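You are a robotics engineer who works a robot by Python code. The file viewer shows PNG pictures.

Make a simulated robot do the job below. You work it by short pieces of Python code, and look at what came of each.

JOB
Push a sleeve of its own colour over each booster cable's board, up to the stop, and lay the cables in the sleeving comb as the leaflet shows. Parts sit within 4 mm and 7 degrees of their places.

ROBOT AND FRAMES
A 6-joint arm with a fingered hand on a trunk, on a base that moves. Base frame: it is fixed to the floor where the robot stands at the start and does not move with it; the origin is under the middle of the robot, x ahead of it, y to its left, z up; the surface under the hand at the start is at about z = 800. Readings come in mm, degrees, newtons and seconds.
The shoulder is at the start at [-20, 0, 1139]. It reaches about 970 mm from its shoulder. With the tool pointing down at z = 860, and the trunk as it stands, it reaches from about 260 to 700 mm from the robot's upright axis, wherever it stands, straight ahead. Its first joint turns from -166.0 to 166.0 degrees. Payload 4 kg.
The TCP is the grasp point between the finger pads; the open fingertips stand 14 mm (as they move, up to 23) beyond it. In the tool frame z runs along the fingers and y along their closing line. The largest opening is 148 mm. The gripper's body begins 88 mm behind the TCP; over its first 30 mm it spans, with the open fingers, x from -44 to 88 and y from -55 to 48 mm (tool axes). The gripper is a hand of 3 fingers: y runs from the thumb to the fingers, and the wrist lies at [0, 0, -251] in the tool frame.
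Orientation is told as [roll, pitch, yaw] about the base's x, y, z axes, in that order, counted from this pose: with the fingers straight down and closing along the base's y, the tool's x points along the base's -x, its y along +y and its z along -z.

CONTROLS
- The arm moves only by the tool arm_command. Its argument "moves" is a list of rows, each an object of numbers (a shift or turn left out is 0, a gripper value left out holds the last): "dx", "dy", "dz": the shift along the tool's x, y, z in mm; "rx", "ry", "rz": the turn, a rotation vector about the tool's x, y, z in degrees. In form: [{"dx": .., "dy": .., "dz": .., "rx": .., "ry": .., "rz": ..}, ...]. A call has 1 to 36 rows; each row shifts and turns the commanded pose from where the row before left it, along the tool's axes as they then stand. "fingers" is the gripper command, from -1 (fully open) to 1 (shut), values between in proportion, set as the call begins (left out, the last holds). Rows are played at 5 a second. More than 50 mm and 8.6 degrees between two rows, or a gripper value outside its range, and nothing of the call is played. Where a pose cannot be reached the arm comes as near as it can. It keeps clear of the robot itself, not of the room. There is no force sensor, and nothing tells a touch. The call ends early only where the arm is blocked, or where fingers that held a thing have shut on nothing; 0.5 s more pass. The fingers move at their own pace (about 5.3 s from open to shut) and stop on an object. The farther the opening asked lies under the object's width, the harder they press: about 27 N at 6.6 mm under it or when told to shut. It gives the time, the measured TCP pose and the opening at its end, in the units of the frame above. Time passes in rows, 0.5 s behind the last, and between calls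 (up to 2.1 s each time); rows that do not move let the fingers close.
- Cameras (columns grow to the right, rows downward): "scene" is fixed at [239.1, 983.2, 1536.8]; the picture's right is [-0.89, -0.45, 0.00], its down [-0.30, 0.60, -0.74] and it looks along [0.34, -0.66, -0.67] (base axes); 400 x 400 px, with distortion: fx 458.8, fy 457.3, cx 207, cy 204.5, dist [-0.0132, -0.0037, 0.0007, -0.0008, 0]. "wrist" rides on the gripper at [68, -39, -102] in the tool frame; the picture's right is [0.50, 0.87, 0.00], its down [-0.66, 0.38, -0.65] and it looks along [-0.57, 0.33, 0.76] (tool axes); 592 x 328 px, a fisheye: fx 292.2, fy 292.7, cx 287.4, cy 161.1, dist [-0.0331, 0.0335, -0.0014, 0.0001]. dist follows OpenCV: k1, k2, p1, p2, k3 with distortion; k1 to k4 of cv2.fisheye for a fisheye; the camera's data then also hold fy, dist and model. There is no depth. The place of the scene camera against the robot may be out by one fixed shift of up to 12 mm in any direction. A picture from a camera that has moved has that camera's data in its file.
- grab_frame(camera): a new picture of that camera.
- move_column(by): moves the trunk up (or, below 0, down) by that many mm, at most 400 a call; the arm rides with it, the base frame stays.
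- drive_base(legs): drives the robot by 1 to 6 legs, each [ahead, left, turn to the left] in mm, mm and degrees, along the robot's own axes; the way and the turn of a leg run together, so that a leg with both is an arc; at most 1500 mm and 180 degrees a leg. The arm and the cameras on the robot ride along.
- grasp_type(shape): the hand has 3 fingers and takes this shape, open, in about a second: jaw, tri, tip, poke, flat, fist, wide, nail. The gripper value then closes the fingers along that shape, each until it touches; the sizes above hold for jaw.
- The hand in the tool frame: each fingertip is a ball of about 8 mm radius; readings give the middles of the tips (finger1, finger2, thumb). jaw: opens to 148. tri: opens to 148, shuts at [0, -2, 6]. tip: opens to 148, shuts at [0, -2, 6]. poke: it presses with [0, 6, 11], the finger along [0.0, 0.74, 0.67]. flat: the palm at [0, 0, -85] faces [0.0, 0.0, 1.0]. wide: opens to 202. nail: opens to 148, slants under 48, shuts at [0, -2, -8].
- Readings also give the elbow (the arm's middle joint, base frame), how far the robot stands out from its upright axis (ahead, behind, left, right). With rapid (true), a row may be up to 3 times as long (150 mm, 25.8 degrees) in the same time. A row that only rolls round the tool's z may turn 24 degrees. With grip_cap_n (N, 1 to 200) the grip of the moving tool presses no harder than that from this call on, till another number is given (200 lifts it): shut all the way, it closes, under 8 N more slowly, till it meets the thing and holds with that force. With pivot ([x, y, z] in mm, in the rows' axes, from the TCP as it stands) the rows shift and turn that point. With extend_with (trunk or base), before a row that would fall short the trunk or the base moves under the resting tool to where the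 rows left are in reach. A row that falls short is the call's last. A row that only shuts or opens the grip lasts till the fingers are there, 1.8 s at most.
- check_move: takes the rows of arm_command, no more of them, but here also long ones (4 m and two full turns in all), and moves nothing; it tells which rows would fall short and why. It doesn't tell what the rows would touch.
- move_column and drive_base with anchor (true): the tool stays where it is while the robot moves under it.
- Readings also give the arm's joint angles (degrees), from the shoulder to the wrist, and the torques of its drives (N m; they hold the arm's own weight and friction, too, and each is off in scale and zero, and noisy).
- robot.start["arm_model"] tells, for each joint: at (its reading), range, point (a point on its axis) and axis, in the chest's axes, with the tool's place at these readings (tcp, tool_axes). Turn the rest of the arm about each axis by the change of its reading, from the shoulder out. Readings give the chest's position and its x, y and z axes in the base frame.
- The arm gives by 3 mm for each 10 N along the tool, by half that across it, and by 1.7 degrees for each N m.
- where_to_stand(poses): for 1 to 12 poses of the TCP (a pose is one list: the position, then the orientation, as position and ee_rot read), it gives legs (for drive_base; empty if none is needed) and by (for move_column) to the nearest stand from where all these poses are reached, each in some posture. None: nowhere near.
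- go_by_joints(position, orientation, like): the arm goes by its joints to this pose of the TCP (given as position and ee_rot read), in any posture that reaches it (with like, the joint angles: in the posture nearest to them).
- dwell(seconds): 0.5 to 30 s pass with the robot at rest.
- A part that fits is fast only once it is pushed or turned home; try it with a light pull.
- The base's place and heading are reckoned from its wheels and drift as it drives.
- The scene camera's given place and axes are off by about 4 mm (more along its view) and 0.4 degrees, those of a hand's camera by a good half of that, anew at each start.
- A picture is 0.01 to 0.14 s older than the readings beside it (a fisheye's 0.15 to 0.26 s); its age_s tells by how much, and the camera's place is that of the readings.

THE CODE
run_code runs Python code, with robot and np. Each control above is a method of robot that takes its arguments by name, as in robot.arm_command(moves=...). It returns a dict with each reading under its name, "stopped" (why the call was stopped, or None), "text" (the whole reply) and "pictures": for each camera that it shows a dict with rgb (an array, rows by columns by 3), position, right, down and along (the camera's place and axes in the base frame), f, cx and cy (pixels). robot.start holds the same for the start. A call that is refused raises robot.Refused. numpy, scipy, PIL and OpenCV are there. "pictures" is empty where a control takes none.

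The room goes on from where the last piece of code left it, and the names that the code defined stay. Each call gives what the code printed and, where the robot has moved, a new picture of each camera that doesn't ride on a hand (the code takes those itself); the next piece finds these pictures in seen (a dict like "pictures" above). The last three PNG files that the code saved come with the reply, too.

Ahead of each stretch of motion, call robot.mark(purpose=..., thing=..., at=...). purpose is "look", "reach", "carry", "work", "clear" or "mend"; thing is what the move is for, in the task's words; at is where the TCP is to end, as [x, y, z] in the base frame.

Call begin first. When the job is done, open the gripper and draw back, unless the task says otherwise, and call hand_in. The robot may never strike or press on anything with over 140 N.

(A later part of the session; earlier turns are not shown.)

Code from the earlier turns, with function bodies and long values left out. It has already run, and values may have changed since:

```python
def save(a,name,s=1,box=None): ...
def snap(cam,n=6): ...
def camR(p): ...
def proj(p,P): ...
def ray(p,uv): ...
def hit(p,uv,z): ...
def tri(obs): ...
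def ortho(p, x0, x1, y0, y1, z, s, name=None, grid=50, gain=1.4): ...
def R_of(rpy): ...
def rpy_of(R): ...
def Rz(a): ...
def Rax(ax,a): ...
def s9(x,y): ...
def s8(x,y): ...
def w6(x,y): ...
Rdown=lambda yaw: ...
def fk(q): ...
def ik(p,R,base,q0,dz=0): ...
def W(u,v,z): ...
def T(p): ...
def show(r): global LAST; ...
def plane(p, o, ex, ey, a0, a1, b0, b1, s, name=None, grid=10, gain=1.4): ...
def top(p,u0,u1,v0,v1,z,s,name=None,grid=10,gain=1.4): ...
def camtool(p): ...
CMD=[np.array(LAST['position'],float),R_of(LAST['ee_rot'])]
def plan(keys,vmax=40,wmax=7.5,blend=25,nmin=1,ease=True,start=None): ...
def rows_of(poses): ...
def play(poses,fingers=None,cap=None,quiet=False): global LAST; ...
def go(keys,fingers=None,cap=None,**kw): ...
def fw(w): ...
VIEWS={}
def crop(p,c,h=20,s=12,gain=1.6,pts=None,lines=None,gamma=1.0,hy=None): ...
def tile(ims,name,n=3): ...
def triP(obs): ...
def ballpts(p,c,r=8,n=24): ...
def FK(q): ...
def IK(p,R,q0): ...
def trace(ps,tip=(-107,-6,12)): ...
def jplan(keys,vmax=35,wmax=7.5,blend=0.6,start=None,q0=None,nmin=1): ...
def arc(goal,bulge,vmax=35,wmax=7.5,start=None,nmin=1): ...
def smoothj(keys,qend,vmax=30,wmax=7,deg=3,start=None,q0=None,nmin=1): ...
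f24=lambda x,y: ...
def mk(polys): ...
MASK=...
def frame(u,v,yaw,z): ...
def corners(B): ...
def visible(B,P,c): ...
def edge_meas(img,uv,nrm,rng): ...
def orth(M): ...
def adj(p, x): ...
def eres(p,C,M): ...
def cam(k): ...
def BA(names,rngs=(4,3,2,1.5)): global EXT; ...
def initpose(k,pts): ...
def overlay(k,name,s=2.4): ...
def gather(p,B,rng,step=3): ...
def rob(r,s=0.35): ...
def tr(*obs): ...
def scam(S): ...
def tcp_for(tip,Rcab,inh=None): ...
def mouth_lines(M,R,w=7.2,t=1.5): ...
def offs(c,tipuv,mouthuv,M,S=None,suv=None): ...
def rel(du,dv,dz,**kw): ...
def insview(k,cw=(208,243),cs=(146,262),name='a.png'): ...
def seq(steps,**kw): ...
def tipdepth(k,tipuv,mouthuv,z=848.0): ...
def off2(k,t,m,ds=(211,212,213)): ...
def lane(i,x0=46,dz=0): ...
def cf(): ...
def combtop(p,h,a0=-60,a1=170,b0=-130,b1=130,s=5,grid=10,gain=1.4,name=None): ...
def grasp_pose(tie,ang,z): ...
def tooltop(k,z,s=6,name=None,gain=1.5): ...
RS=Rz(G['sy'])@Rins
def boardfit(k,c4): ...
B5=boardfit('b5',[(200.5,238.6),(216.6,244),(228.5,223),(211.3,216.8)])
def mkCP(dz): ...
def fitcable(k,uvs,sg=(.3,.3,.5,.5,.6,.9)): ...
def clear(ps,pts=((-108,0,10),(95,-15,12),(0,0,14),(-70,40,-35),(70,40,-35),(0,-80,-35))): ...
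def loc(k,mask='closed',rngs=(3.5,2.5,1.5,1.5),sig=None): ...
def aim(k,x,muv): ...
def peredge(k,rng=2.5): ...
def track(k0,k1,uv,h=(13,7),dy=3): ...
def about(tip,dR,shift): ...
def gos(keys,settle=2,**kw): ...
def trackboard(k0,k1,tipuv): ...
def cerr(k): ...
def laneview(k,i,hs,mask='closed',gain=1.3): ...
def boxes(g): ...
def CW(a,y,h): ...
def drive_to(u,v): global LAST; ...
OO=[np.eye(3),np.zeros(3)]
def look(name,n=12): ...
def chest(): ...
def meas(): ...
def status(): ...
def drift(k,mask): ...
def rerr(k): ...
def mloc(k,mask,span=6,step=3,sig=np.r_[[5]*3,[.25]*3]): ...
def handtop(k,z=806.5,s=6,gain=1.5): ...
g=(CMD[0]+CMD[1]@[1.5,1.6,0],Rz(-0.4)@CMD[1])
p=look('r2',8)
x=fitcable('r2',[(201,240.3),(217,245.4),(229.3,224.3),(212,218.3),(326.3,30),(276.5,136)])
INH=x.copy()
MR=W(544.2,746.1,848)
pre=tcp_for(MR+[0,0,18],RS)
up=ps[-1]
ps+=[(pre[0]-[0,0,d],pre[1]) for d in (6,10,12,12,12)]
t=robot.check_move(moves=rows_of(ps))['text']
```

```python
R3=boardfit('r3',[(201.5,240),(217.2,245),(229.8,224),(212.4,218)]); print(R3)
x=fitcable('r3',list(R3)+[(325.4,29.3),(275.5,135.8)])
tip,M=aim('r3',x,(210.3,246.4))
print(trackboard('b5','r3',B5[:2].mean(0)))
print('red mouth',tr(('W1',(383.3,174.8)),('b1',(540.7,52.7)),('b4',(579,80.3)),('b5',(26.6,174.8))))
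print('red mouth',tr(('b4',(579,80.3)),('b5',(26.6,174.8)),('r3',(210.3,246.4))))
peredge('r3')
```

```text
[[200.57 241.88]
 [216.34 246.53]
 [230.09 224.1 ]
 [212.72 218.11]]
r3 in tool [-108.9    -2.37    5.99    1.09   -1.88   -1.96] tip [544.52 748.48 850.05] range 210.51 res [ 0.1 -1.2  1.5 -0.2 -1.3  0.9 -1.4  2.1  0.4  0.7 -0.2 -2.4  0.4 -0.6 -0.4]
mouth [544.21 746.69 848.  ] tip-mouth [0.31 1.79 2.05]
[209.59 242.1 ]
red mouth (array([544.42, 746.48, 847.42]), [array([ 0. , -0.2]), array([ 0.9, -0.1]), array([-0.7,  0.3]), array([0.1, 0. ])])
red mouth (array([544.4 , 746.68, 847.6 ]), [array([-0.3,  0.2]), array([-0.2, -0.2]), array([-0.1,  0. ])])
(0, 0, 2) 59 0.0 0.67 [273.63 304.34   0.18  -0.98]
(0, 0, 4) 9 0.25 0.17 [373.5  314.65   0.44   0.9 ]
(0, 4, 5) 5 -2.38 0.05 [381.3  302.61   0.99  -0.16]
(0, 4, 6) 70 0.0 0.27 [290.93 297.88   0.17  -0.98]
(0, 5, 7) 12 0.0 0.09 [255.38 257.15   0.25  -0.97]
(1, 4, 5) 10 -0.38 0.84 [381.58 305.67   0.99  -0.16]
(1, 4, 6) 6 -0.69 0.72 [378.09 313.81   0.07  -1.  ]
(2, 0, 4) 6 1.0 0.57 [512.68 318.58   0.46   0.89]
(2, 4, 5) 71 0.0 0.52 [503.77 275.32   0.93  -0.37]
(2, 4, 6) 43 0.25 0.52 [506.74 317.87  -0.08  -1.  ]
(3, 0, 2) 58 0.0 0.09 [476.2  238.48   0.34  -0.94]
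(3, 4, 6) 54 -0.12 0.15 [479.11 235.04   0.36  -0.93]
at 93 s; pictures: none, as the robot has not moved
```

```python
c=mloc('r3','closed',span=3,step=1.5,sig=np.r_[[2]*3,[.2]*3]); peredge('r3')
x=fitcable('r3',list(B5+[1.1,1.0])+[(325.4,29.3),(275.5,135.8)])
tip,M=aim('r3',x,(210.3,246.4))
```

```text
r3 score 369.3313408011427 drift [ 0.21  0.38 -0.89] [ 0.09  0.04 -0.05] cerr [ 2.41  0.24 -2.28] rerr [0.18 0.43 0.26]
(0, 0, 2) 58 0.0 0.61 [272.56 304.11   0.18  -0.98]
(0, 0, 4) 9 0.25 0.16 [373.5  314.64   0.44   0.9 ]
(0, 4, 5) 5 -2.37 0.05 [381.32 302.61   0.99  -0.16]
(0, 4, 6) 70 0.0 0.27 [290.99 297.88   0.17  -0.98]
(0, 5, 7) 12 -0.06 0.09 [255.45 257.18   0.25  -0.97]
(1, 4, 5) 10 -0.37 0.84 [381.58 305.66   0.99  -0.16]
(1, 4, 6) 6 -0.69 0.72 [378.1  313.8    0.07  -1.  ]
(2, 0, 4) 6 0.94 0.58 [512.67 318.58   0.46   0.89]
(2, 4, 5) 71 0.0 0.52 [503.77 275.31   0.93  -0.37]
(2, 4, 6) 43 0.25 0.52 [506.72 317.87  -0.08  -1.  ]
(3, 0, 2) 58 0.0 0.09 [476.21 238.47   0.34  -0.94]
(3, 4, 6) 54 -0.12 0.14 [479.11 235.04   0.36  -0.93]
r3 in tool [-108.16   -2.1     7.2    -0.25    0.1    -2.44] tip [545.78 748.22 850.88] range 210.57 res [-0.6 -0.   1.1  0.4  0.  -0.8 -0.6  0.2  0.6  0.4 -1.2 -0.6 -0.1  0.  -0.5]
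mouth [544.25 746.76 848.  ] tip-mouth [1.54 1.46 2.88]
at 93 s; pictures: none, as the robot has not moved
```

```python
robot.mark(purpose='work',thing='red sleeve over the red cable\'s board',at=(CMD[0]+W(-1.5,-1.45,-40)).tolist())
r=seq([(-1.5,-1.45,-1.0),(0,0,-1.0),(0,0,0),(0,0,0)])
c,S=insview('r4',cw=(209,242),cs=(87,317))
print(cerr('r4'),proj(c,M))
off2('r4',(209.6,242.1),proj(c,M),(210.6,))
```

```text
t 93.9 pos(uv) [535.9 739.6 958.6] err [ 1.4  0.1 -0.5] roterr [ 0.21 -0.34  0.18] w 9.8
  tips [[3.8, 4.2, 5.3], [-5.1, 5.2, 5.0], [0.6, -15.7, 4.8]] q [-57.1, 54.0, 0.0, 128.0, 57.4, -97.5, 94.5] tau [-2.13, -18.77, 0.28, -1.3, 0.03, -1.26, 0.04] chest [148.0, 434.3, 1142.7]
loc r4 [-0.53  0.32  1.52 -0.04 -0.1   0.06] 426 0.13 cam in cmd [ 67.23 -39.37 -99.74]
cam [ 435.5   777.59 1028.11]
[ 1.97  0.68 -1.04] [209.57 243.19]
r4 210.6 [-0.38  0.47  2.1 ] [544.25 746.76 848.  ]
at 94 s; pictures: scene, a.png
```

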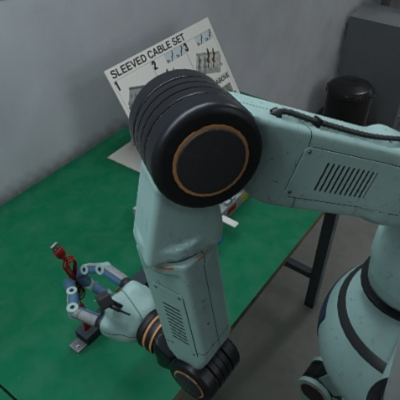

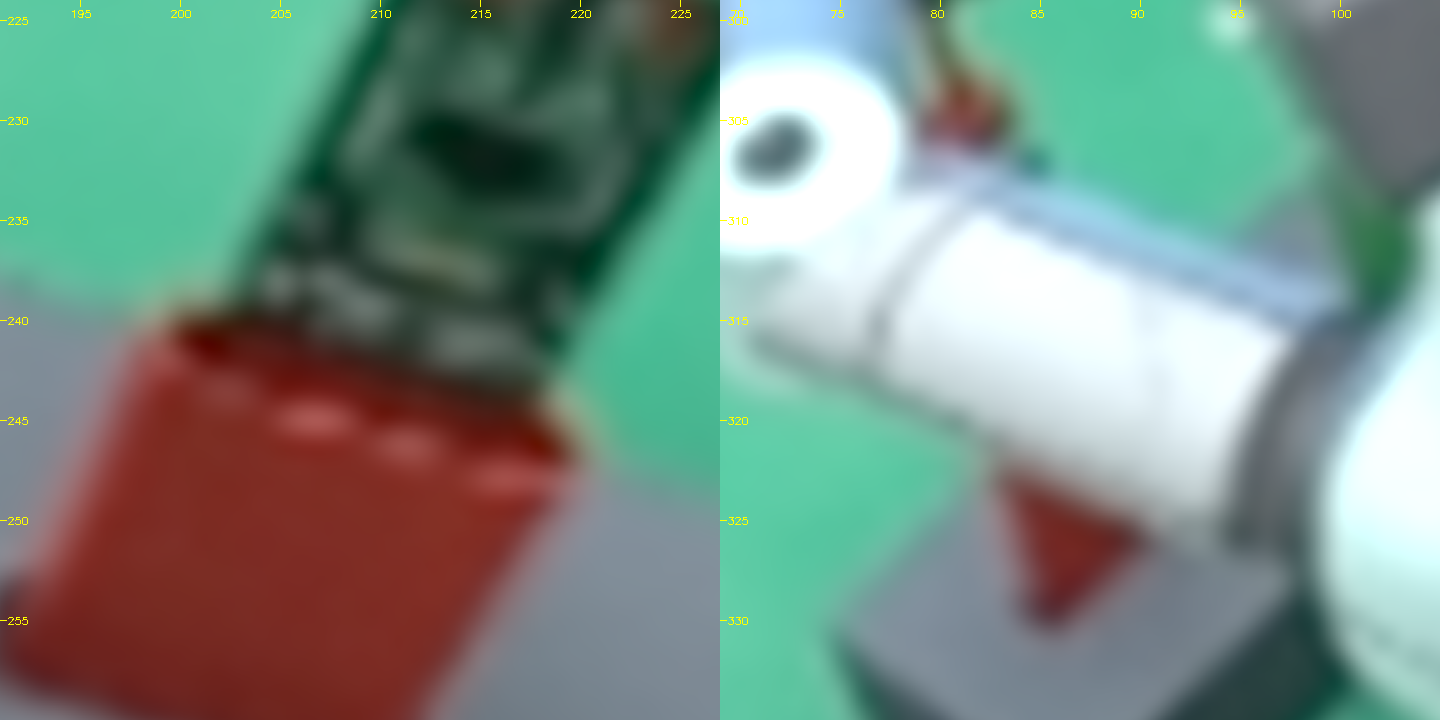

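```python
r=seq([(0.25,-0.1,-2),(0,0,-2.6)])
if r['joint torques'][5]<-0.9:
    r=seq([(0.2,0,-4),(0,0,-6),(0,0,-7),(0,0,-7),(0,0,-5),(0,0,-3),(0,0,-1.5),(0,0,0)])
c,S=insview('r5',cw=(217,230),cs=(87,317))
```

```text
t 94.6 pos(uv) [535.5 739.4 954.6] err [0.8 0.  0.1] roterr [ 0.11 -0.33  0.18] w 9.8
  tips [[3.8, 4.2, 5.3], [-5.1, 5.2, 5.0], [0.6, -15.7, 4.8]] q [-57.0, 54.7, 0.0, 127.6, 57.4, -97.7, 94.8] tau [-1.82, -18.35, 0.39, -1.26, -0.04, -1.37, 0.09] chest [148.1, 434.4, 1142.7]
t 96.4 pos(uv) [535.7 739.7 920.7] err [ 0.7  0.3 -0.3] roterr [ 0.22 -0.21  0.3 ] w 9.8
  tips [[3.8, 4.2, 5.3], [-5.1, 5.2, 5.0], [0.6, -15.7, 4.8]] q [-56.2, 60.1, 0.0, 124.5, 56.9, -99.1, 96.8] tau [-1.72, -17.48, 0.57, -0.07, 0.09, -0.28, 0.01] chest [147.8, 434.3, 1142.7]
loc r5 [ 0.01 -0.19  1.13 -0.02 -0.06  0.01] 539 0.13 cam in cmd [ 68.5  -38.31 -99.55]
cam [436.12 776.38 991.22]
at 96 s; pictures: scene, a.png
```

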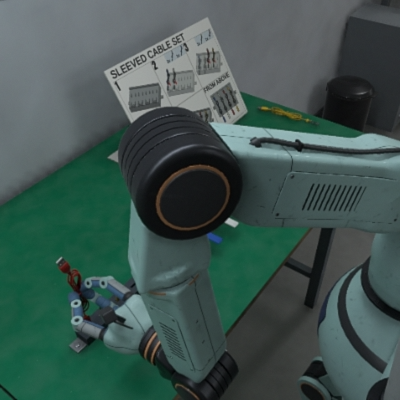

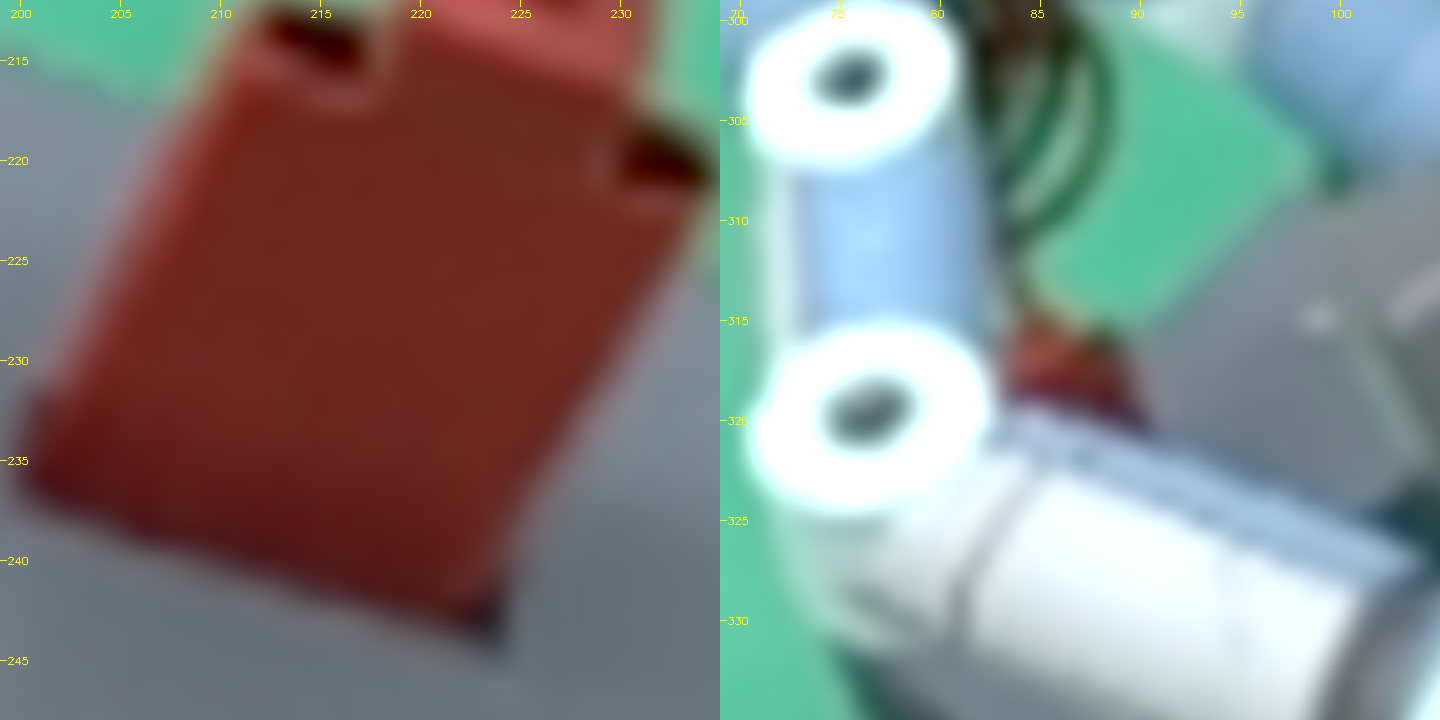

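```python
r=seq([(0,0,-1.5),(0,0,-1.5),(0,0,0),(0,0,0),(0,0,3),(0,0,4),(0,0,4)])
c,S=insview('r6',cw=(217,228),cs=(87,317))
INH=np.array([-107.7,-1.7,8.0,-0.25,0.1,-2.3])
g=tcp_for(*lane(2,x0=47.5,dz=24))
up=(CMD[0]+[0,0,42],CMD[1])
ps1=plan([up],vmax=14.1,ease=False)
ps=ps1+smoothj(arc(g,W(10,0,42),start=up),[15,35,0,109,4,30,71],start=up)
clear(ps,((-116,-2,8),(95,-18,12),(0,0,14),(-70,40,-35),(0,-80,-35)))
print(robot.check_move(moves=rows_of(ps))['text'])
```

```text
t 98.2 pos(uv) [537.  737.5 928.9] err [ 2.  -1.9 -0.1] roterr [ 0.21 -0.41  0.28] w 9.8
  tips [[3.8, 4.2, 5.3], [-5.1, 5.2, 5.0], [0.6, -15.7, 4.8]] q [-56.3, 58.9, 0.0, 125.4, 56.9, -98.7, 96.4] tau [-2.04, -18.99, 0.29, -0.9, 0.11, -1.34, -0.02] chest [148.0, 434.3, 1142.7]
loc r6 [-0.13  1.94  1.12 -0.09 -0.04  0.07] 502 0.12 cam in cmd [ 67.57 -37.1  -99.55]
cam [436.1  775.21 998.24]
[543. 747. 827.] | [ 547.  753. 1039.] | [549. 739. 943.] | [499. 703. 871.] | [502. 820. 947.]
[543. 747. 841.] | [ 547.  753. 1053.] | [549. 739. 957.] | [499. 703. 885.] | [502. 820. 961.]
[543. 747. 855.] | [ 547.  753. 1067.] | [549. 739. 971.] | [499. 703. 899.] | [502. 820. 975.]
[542. 735. 857.] | [ 557.  741. 1068.] | [554. 727. 973.] | [500. 692. 904.] | [507. 808. 979.]
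[536. 706. 862.] | [ 575.  713. 1070.] | [561. 699. 975.] | [500. 664. 913.] | [516. 781. 986.]
[528. 678. 865.] | [ 591.  684. 1067.] | [566. 670. 975.] | [497. 636. 920.] | [523. 753. 990.]
[520. 650. 867.] | [ 605.  655. 1060.] | [569. 642. 971.] | [494. 608. 925.] | [530. 724. 992.]
[512. 624. 868.] | [ 617.  628. 1052.] | [572. 615. 967.] | [493. 582. 928.] | [536. 698. 992.]
[506. 600. 870.] | [ 628.  603. 1043.] | [575. 590. 963.] | [493. 557. 931.] | [541. 673. 992.]
[500. 575. 872.] | [ 637.  578. 1033.] | [578. 566. 958.] | [493. 533. 934.] | [546. 648. 991.]
[494. 550. 875.] | [ 645.  554. 1023.] | [579. 541. 953.] | [493. 507. 937.] | [549. 623. 989.]
[487. 524. 877.] | [ 651.  528. 1011.] | [579. 516. 948.] | [492. 481. 939.] | [552. 597. 986.]
[480. 496. 878.] | [655. 502. 997.] | [578. 488. 940.] | [490. 453. 940.] | [554. 569. 981.]
[472. 469. 879.] | [658. 474. 979.] | [576. 461. 931.] | [488. 425. 939.] | [556. 542. 974.]
[465. 442. 877.] | [660. 447. 959.] | [573. 434. 919.] | [487. 399. 935.] | [558. 515. 964.]
[460. 416. 875.] | [662. 421. 937.] | [572. 408. 905.] | [488. 373. 930.] | [561. 489. 952.]
[457. 391. 871.] | [665. 395. 913.] | [571. 383. 891.] | [490. 347. 923.] | [565. 463. 939.]
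[456. 366. 868.] | [666. 370. 890.] | [572. 357. 876.] | [494. 322. 916.] | [570. 437. 925.]
[455. 340. 864.] | [667. 345. 868.] | [571. 332. 862.] | [497. 295. 909.] | [573. 412. 912.]
[454. 328. 863.] | [666. 333. 858.] | [570. 320. 856.] | [498. 284. 905.] | [574. 400. 906.]
every row is in reach
fingertips at the last pose, as now bent (base frame): [[617.0, 224.0, 865.0], [608.0, 225.0, 865.0], [617.0, 245.0, 865.0]]
at 98 s; pictures: scene, a.png
```

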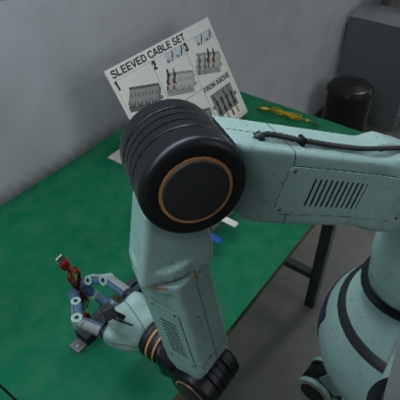

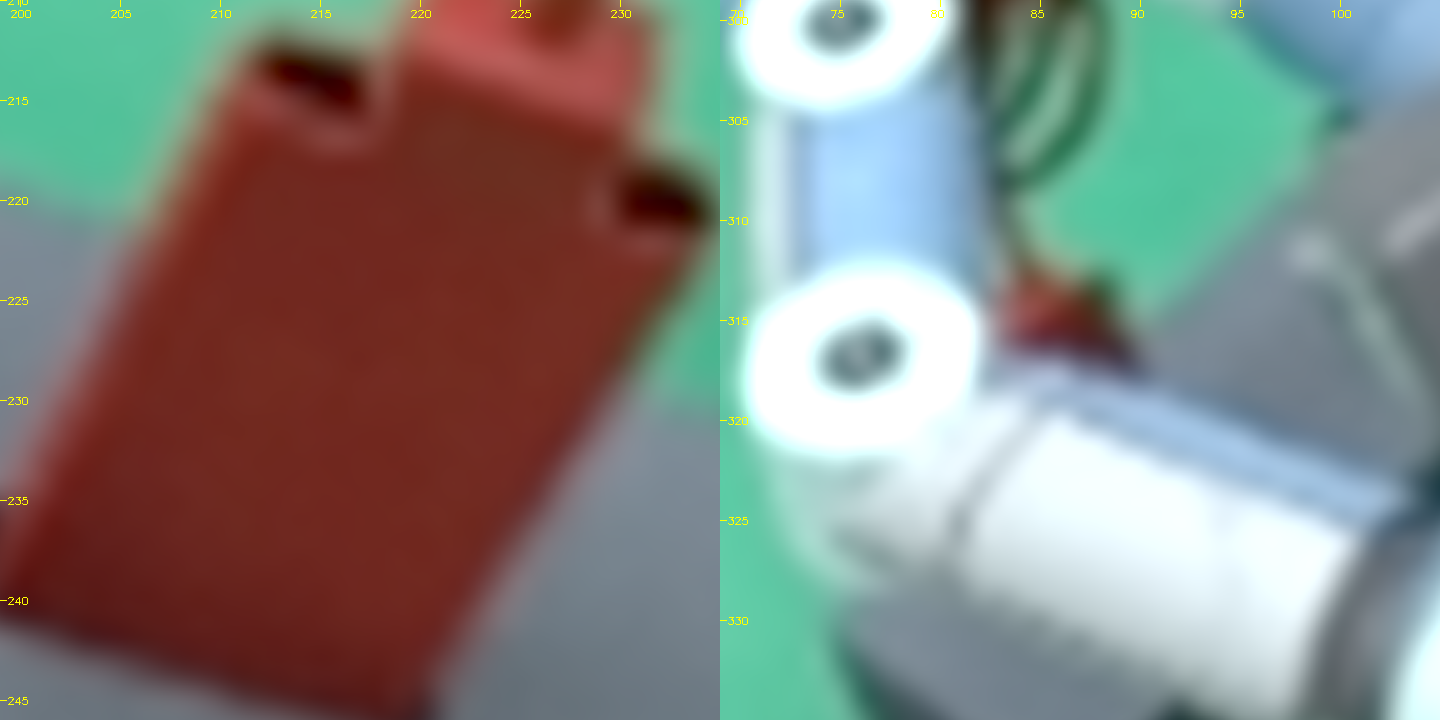

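```python
robot.mark(purpose='carry',thing='red booster cable with its sleeve',at=tcp_for(*lane(2,46.5,1.5))[0].tolist())
r=play(ps+[(g[0]-[0,0,d],g[1]) for d in (3,5,5)])
c,S=laneview('r7',2,(24.5,26.5))
overlay('r7','a.png'); print(rerr('r7'))
```

```text
t 103.1 pos(uv) [571.6 321.5 864.1] err [ 1.8  1.4 -1.3] roterr [0.25 0.01 0.12] w 9.8
  tips [[3.8, 4.2, 5.3], [-5.1, 5.2, 5.0], [0.6, -15.7, 4.8]] q [15.2, 34.6, 0.0, 108.9, 4.4, 30.2, 73.3] tau [0.28, -18.43, 0.27, -5.17, 0.01, -0.15, -0.02] chest [148.0, 434.3, 1142.7]
loc r7 [0.17 0.08 0.02 0.02 0.01 0.04] 121 0.09 cam in cmd [  69.69  -39.89 -101.6 ]
[ 1.44  1.11 -0.1 ]
[0.32 0.07 0.02]
at 103 s; pictures: scene, b.png, a.png
```

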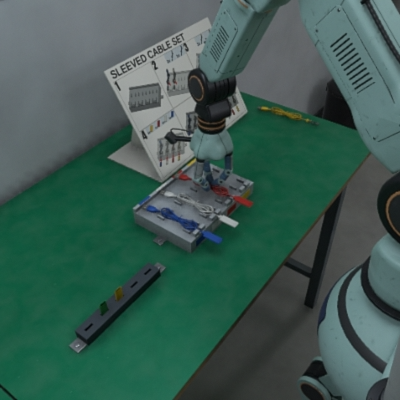

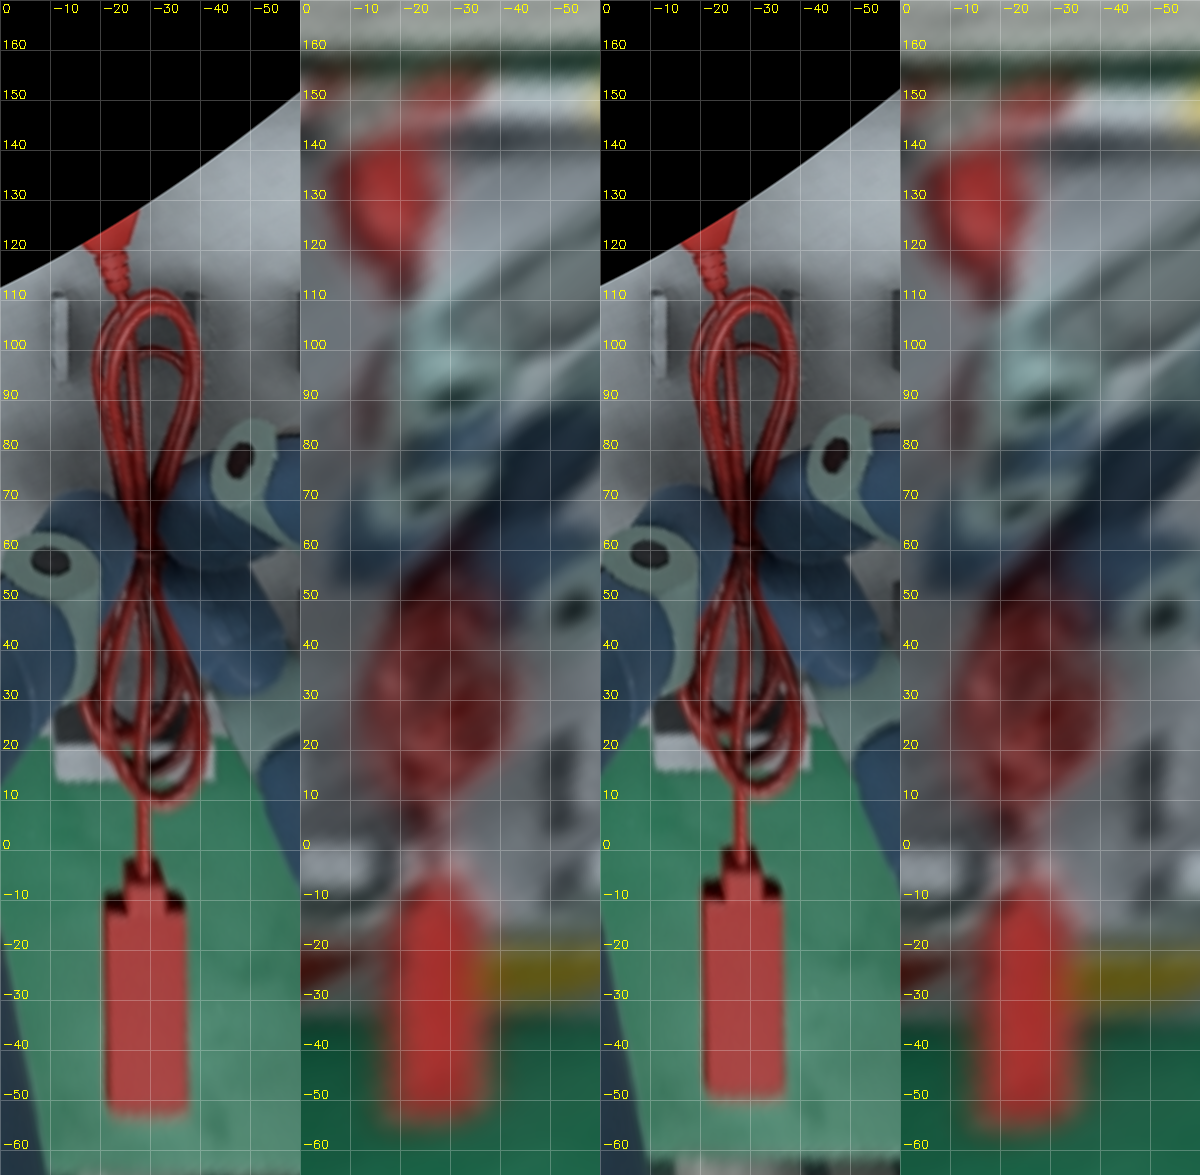

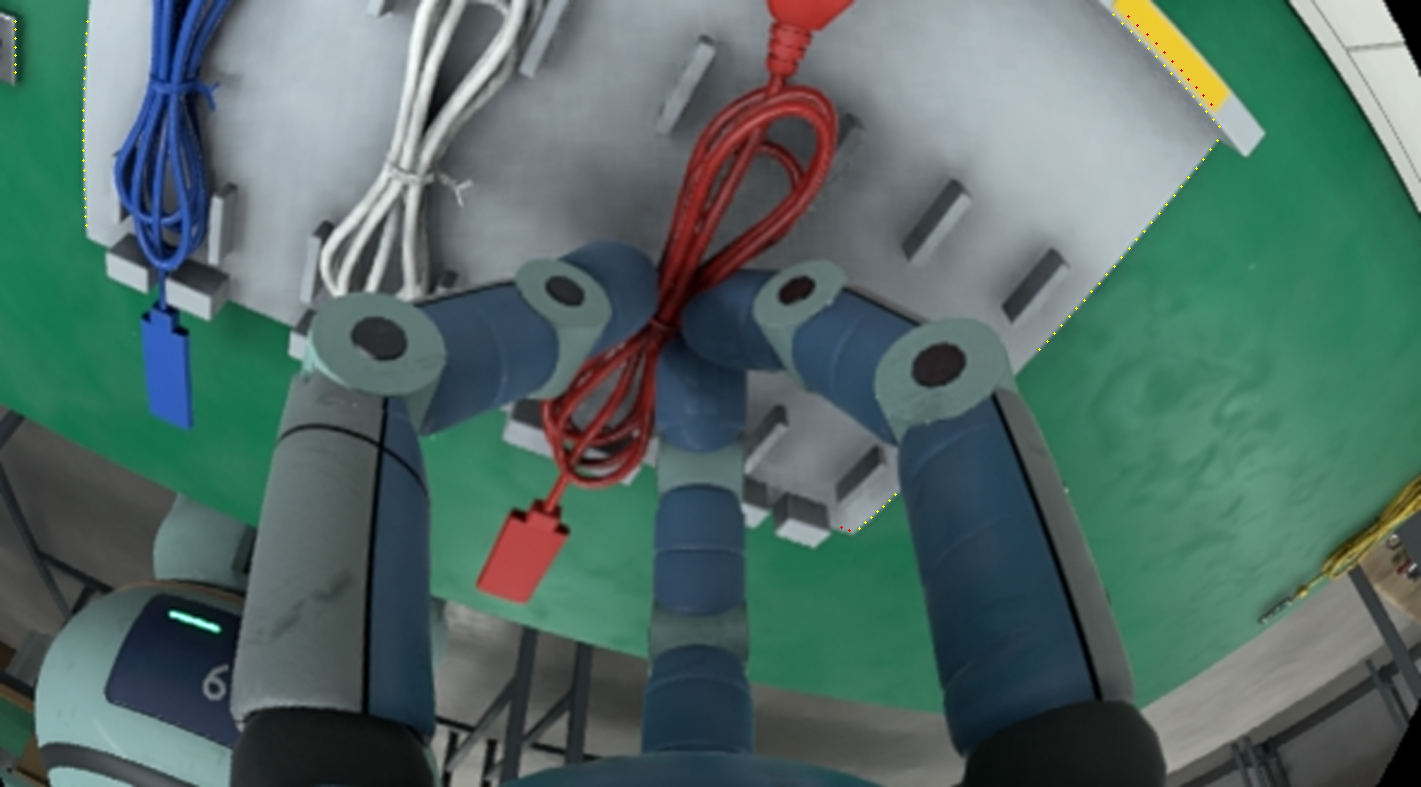

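```python
dz=848.8-CMD[0][2]
r=gos([(CMD[0]+W(0,-0.9,-4),Rz(-0.3)@CMD[1]),(CMD[0]+W(0,-0.9,dz),Rz(-0.3)@CMD[1])],settle=1,vmax=6,blend=3)
c,S=laneview('r8',2,(6.5,8.5))
```

```text
t 104.3 pos(uv) [570.9 321.2 848.5] err [ 1.   2.  -0.3] roterr [ 0.25  0.1  -0.18] w 10.3
  tips [[3.8, 4.2, 5.3], [-5.1, 5.2, 5.0], [0.6, -15.7, 4.8]] q [15.3, 36.5, 0.0, 108.8, 4.8, 28.4, 72.8] tau [0.29, -18.41, 0.4, -4.13, 0.1, -0.06, 0.0] chest [147.9, 434.4, 1142.7]
loc r8 [-0.5  -0.21  0.21  0.02 -0.02  0.01] 104 0.01 cam in cmd [  67.81  -40.06 -103.1 ]
[-0.41  1.38  1.41]
at 104 s; pictures: scene, b.png
```

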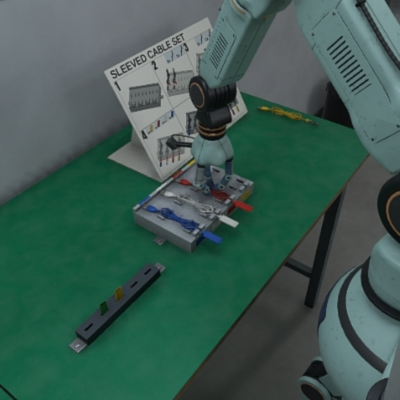

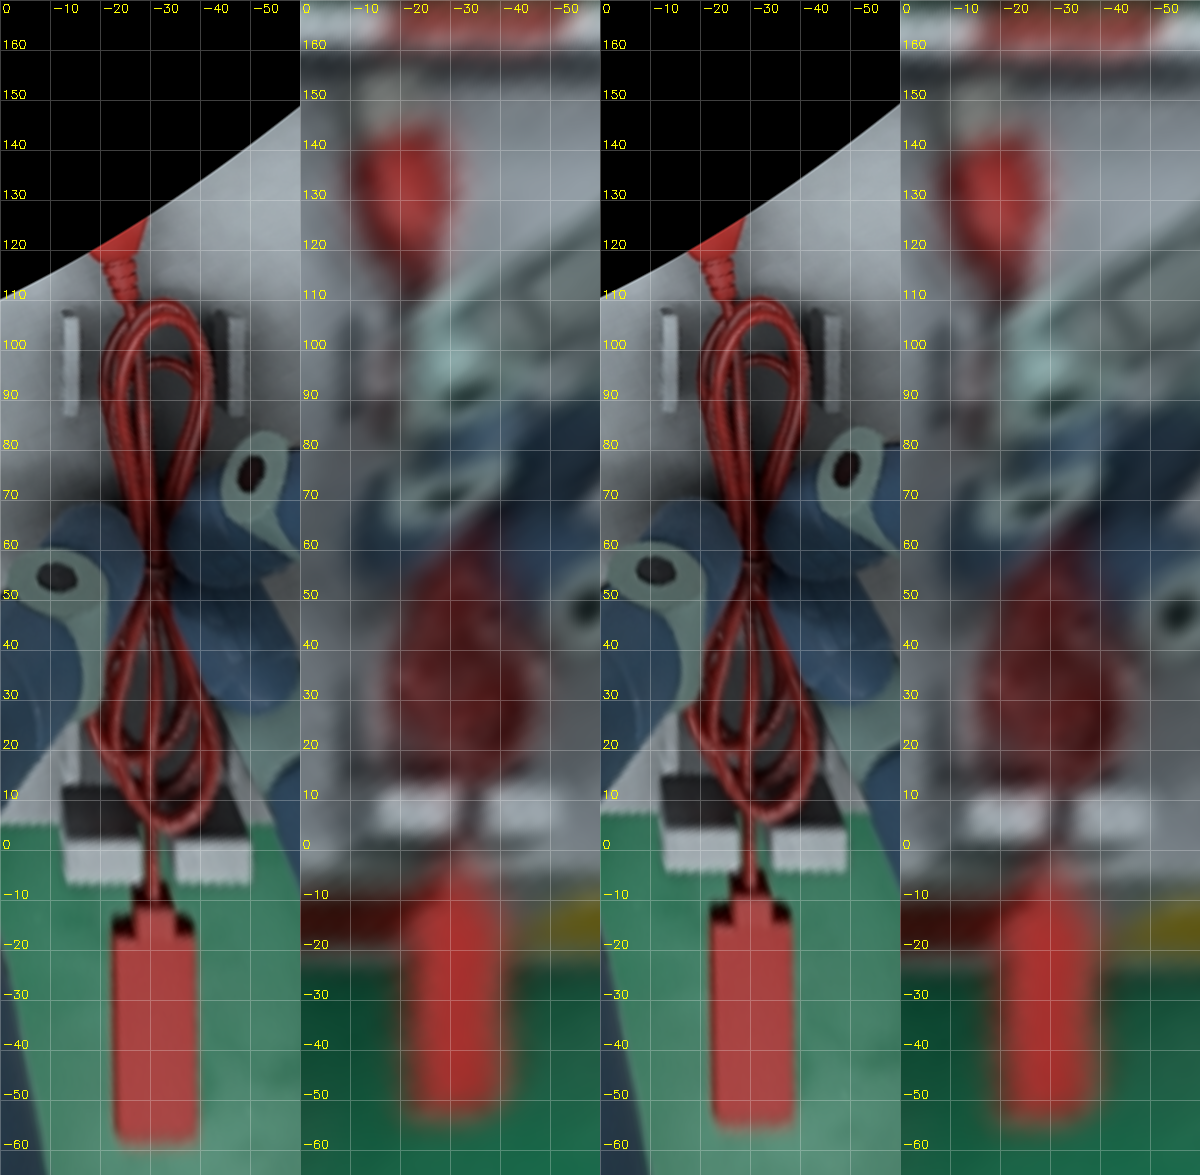

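```python
def release(du,dv,rot):
    p0,Ra=CMD[0].copy(),CMD[1].copy()
    play([(p0+W(du,dv,0.9)*f,Rz(rot*f)@Ra) for f in (0.3,0.6,0.85,1.0)],fingers=fw(27))
    return seq([(0,0,1),(0,0,2),(0,0,3),(0,0,8),(0,0,16),(0,0,16),(0,0,6)],fingers=fw(52))
robot.mark(purpose='clear',thing='red booster cable',at=(CMD[0]+W(0.8,0,53)).tolist())
r=release(0.8,-0.2,1.7)
c,S=laneview('r9',2,(6.5,),'half')
tile([top(q,500,725,-190,-100,806,5) for q in (cam('W0'),cam('S0'),c)],'a.png',3)
for n,uv in [('leaflet BR',(247.5,111)),('BL',(161.5,181))]: print(n,T(hit(cam('S0'),uv,800)))
print('TR',tr(('S0',(207.5,17)),('b5',f24(1276,361)),('W0',(5.5,269))),'TL',tr(('S0',(103.5,71.5)),('b5',f24(1059,124))))
print('leg',T(hit(cam('S0'),(310,305),0)),'corner',T(hit(cam('S0'),(379,138),800)))
```

```text
t 105.6 pos(uv) [571.5 320.7 849.4] err [ 0.8  1.7 -0.3] roterr [0.25 0.11 0.22] w 30.1
  tips [[16.6, 11.3, 5.1], [-17.3, 10.4, 4.9], [-0.2, -22.9, 6.4]] q [15.3, 36.5, 0.0, 108.7, 5.0, 28.5, 71.4] tau [-0.01, -16.86, 0.39, -3.73, -0.08, 0.02, 0.06] chest [147.8, 434.4, 1142.7]
t 107.3 pos(uv) [571.8 321.5 902.2] err [1.2 2.5 0.5] roterr [0.25 0.11 0.32] w 52.1
  tips [[29.5, 16.3, 5.7], [-30.5, 17.5, 6.4], [-0.1, -33.3, 6.1]] q [15.4, 30.2, 0.0, 109.1, 4.2, 34.4, 72.2] tau [0.62, -17.6, 0.06, -5.43, -0.07, -0.04, -0.02] chest [147.9, 434.4, 1142.7]
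loc r9 [ 0.67 -2.7   2.09  0.03  0.06  0.03] 146 0.12 cam in cmd [ 70.36 -40.04 -99.15]
[ 2.09  1.3  -2.55]
leaflet BR [725.6  -96.77 800.  ]
BL [722.66 326.79 800.  ]
TR (array([ 866.95,  -82.88, 1065.23]), [array([0.1, 0.3]), array([ 0.1, -0.4]), array([-0.1, -0.1])]) TL (array([ 864.77,  334.12, 1064.68]), [array([ 0.2, -0.1]), array([-0.3, -0.1])])
leg [ 401.78 -132.7     0.  ] corner [ 336.29 -185.68  800.  ]
at 107 s; pictures: scene, b.png, a.png
```

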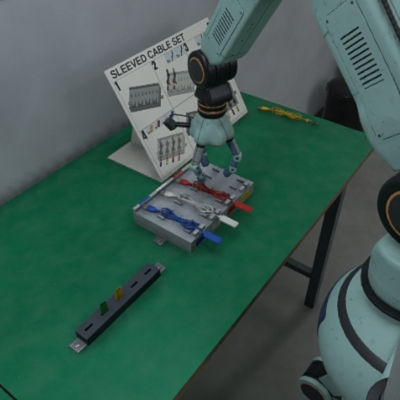

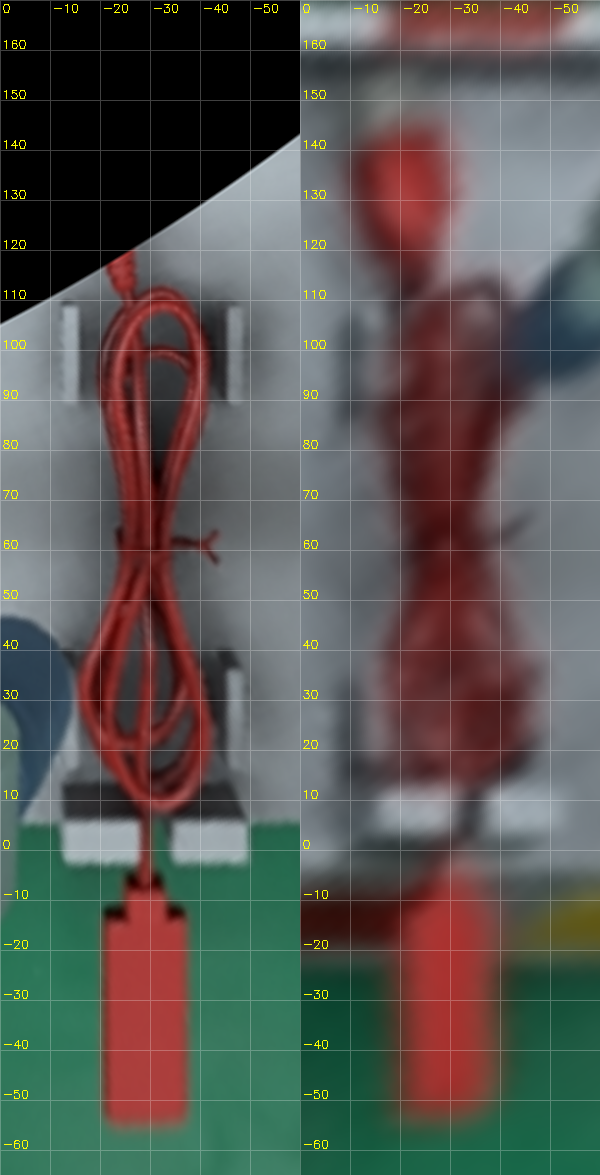

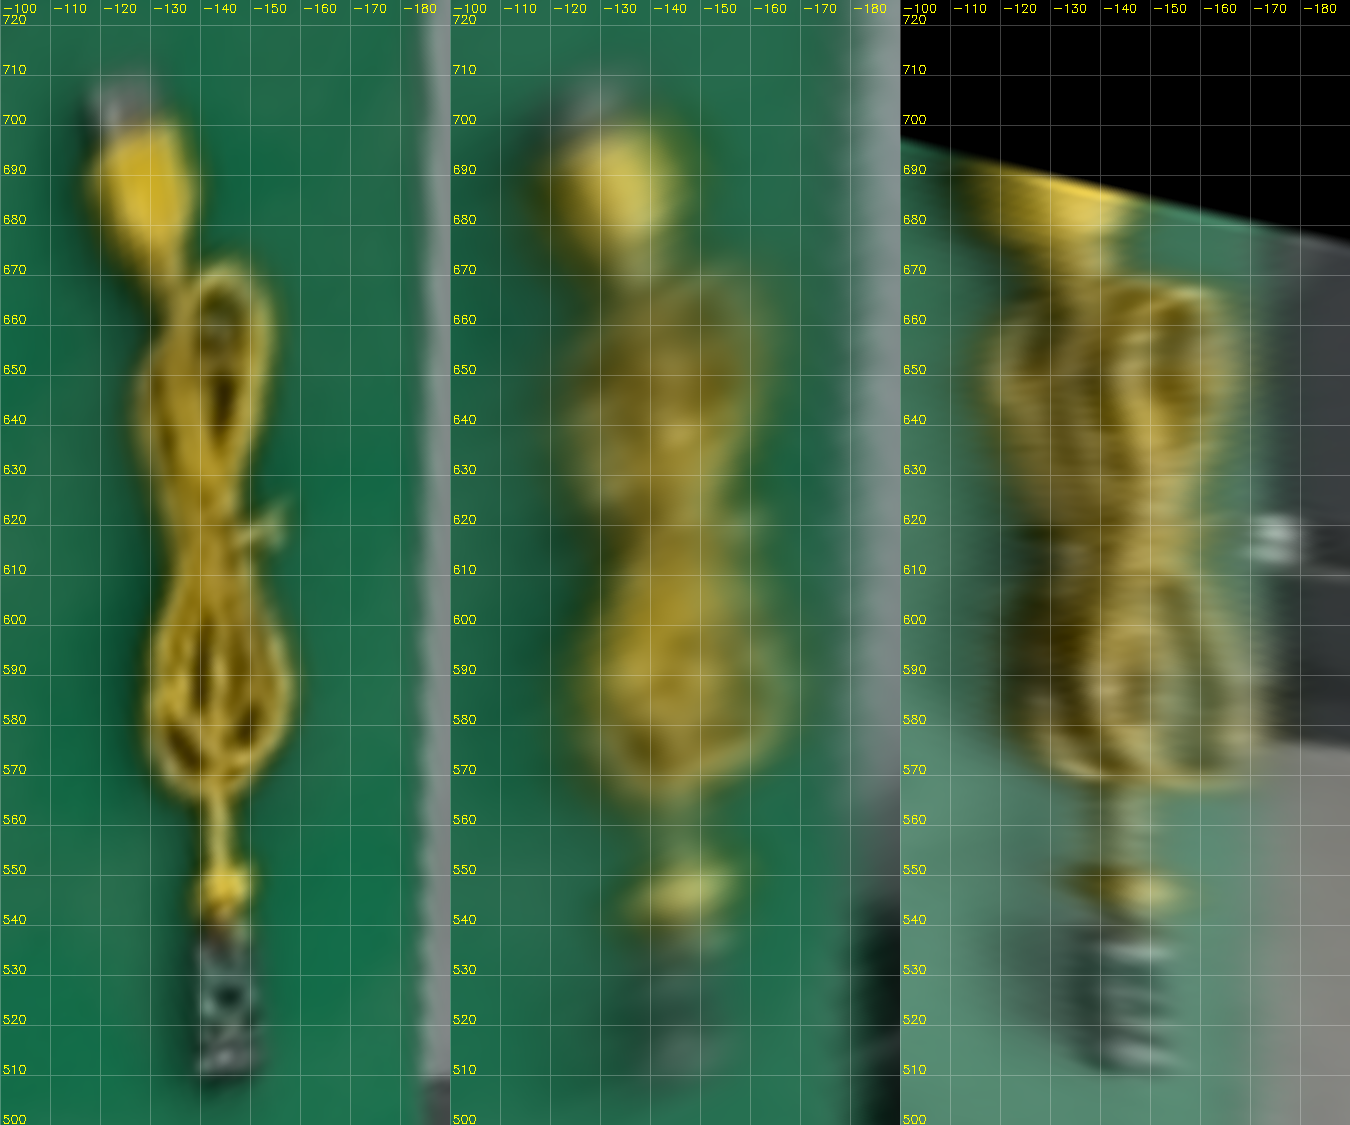

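```python
gy=grasp_pose((616.5,-141),183,850)
robot.mark(purpose='reach',thing='yellow booster cable',at=(gy[0]-[0,0,35]).tolist())
e0=meas()[0]-CMD[0]; ch0=chest()
pc,Rc=CMD[0].copy(),CMD[1].copy()
drive_to(128,312)
ch1=chest(); dR=orth(ch1[1])@orth(ch0[1]).T
CMD[0]=ch1[0]+dR@(pc+W(1,1.3,0)-ch0[0]); CMD[0][2]=pc[2]; CMD[1]=Rz(np.degrees(np.arctan2(dR[1,0],dR[0,0])))@Rc; status()
p=look('y0',10); mloc('y0','half',span=3); overlay('y0','c.png')
ps=plan(arc(gy,W(0,0,14)),vmax=34)
t=robot.check_move(moves=rows_of(ps))['text']; print(t); assert t.startswith('every')
r=play(ps+[ps[-1]]*2)
p=look('y1',12); p['mask']=MASK['half']; print(cerr('y1'),rerr('y1'))
save(p['rgb']*1.4,'a.png',2.4)
tile([handtop('y1'),handtop('r1'),handtop('b2')],'b.png',1)
```

```text
t: 109.3
position: [591.6, 91.7, 901.2]
ee_rot: [-0.5, -0.1, 169.4]
gripper_width: 52.2
shape: jaw
fingertips: [[29.5, 16.3, 5.7], [-29.0, 17.1, 6.6], [-0.1, -33.3, 6.1]]
joint angles: [15.5, 30.3, 0.0, 109.0, 4.2, 34.5, 72.1]
joint torques: [0.12, -18.39, 0.2, -5.08, -0.12, -0.19, 0.05]
elbow: [388.4, 190.4, 1414.4]
trunk travel left (down, up): [-287.0, 30.0]
robot x, y, heading: [176.3, 288.2, -9.6]
stands out: [538.0, 268.0, 331.0, 260.0]
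chest position: [126.1, 296.9, 1141.6]
chest axes: [[0.979, -0.1665, -0.1177], [0.1676, 0.9859, -0.0006], [0.1161, -0.0192, 0.993]]
t 109.3 pos(uv) [570.  181.4 901.2] err [ 0.2  3.2 -0.5] roterr [0.25 0.01 0.32] w 52.2
  tips [[29.5, 16.3, 5.7], [-29.0, 17.1, 6.6], [-0.1, -33.3, 6.1]] q [15.5, 30.3, 0.0, 109.0, 4.2, 34.5, 72.1] tau [0.12, -18.39, 0.2, -5.08, -0.12, -0.19, 0.05] chest [126.1, 296.9, 1141.6]
t 109.3 pos(uv) [570.  181.4 901.2] err [-1.4  0.2 -0.5] roterr [0.25 0.01 0.25] w 52.2
  tips [[29.5, 16.3, 5.7], [-29.0, 17.1, 6.6], [-0.1, -33.3, 6.1]] q [15.5, 30.3, 0.0, 109.0, 4.2, 34.5, 72.1] tau [0.12, -18.39, 0.2, -5.08, -0.12, -0.19, 0.05] chest [126.1, 296.9, 1141.6]
y0 score 87.25236934162729 drift [ 0.3  -1.42 -1.92] [ 0.11 -0.03 -0.09] cerr [-1.19 -2.05 -0.31] rerr [ 0.52 -0.09 -0.28]
every row is in reach
fingertips at the last pose, as now bent (base frame): [[613.0, -260.0, 841.0], [555.0, -253.0, 841.0], [589.0, -206.0, 841.0]]
t 112.1 pos(uv) [ 612.7 -148.8  848. ] err [-6.1 -2.3 -2. ] roterr [0.5 0.  0.3] w 52.2
  tips [[29.5, 16.3, 5.7], [-29.0, 17.1, 6.6], [-0.1, -33.3, 6.1]] q [41.5, 64.5, 0.0, 49.7, 5.5, 61.3, 42.5] tau [1.54, -26.62, 0.57, -6.97, -0.01, -0.13, 0.05] chest [125.6, 296.2, 1142.2]
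[-5.06 -1.47 -0.85] [ 0.69  0.06 -0.11]
y1 tcp [ 613.35 -146.73  848.86]
r1 tcp [809.94 508.69 850.93]
b2 tcp [404.02 626.32 817.08]
at 112 s; pictures: scene, c.png, a.png, b.png
```

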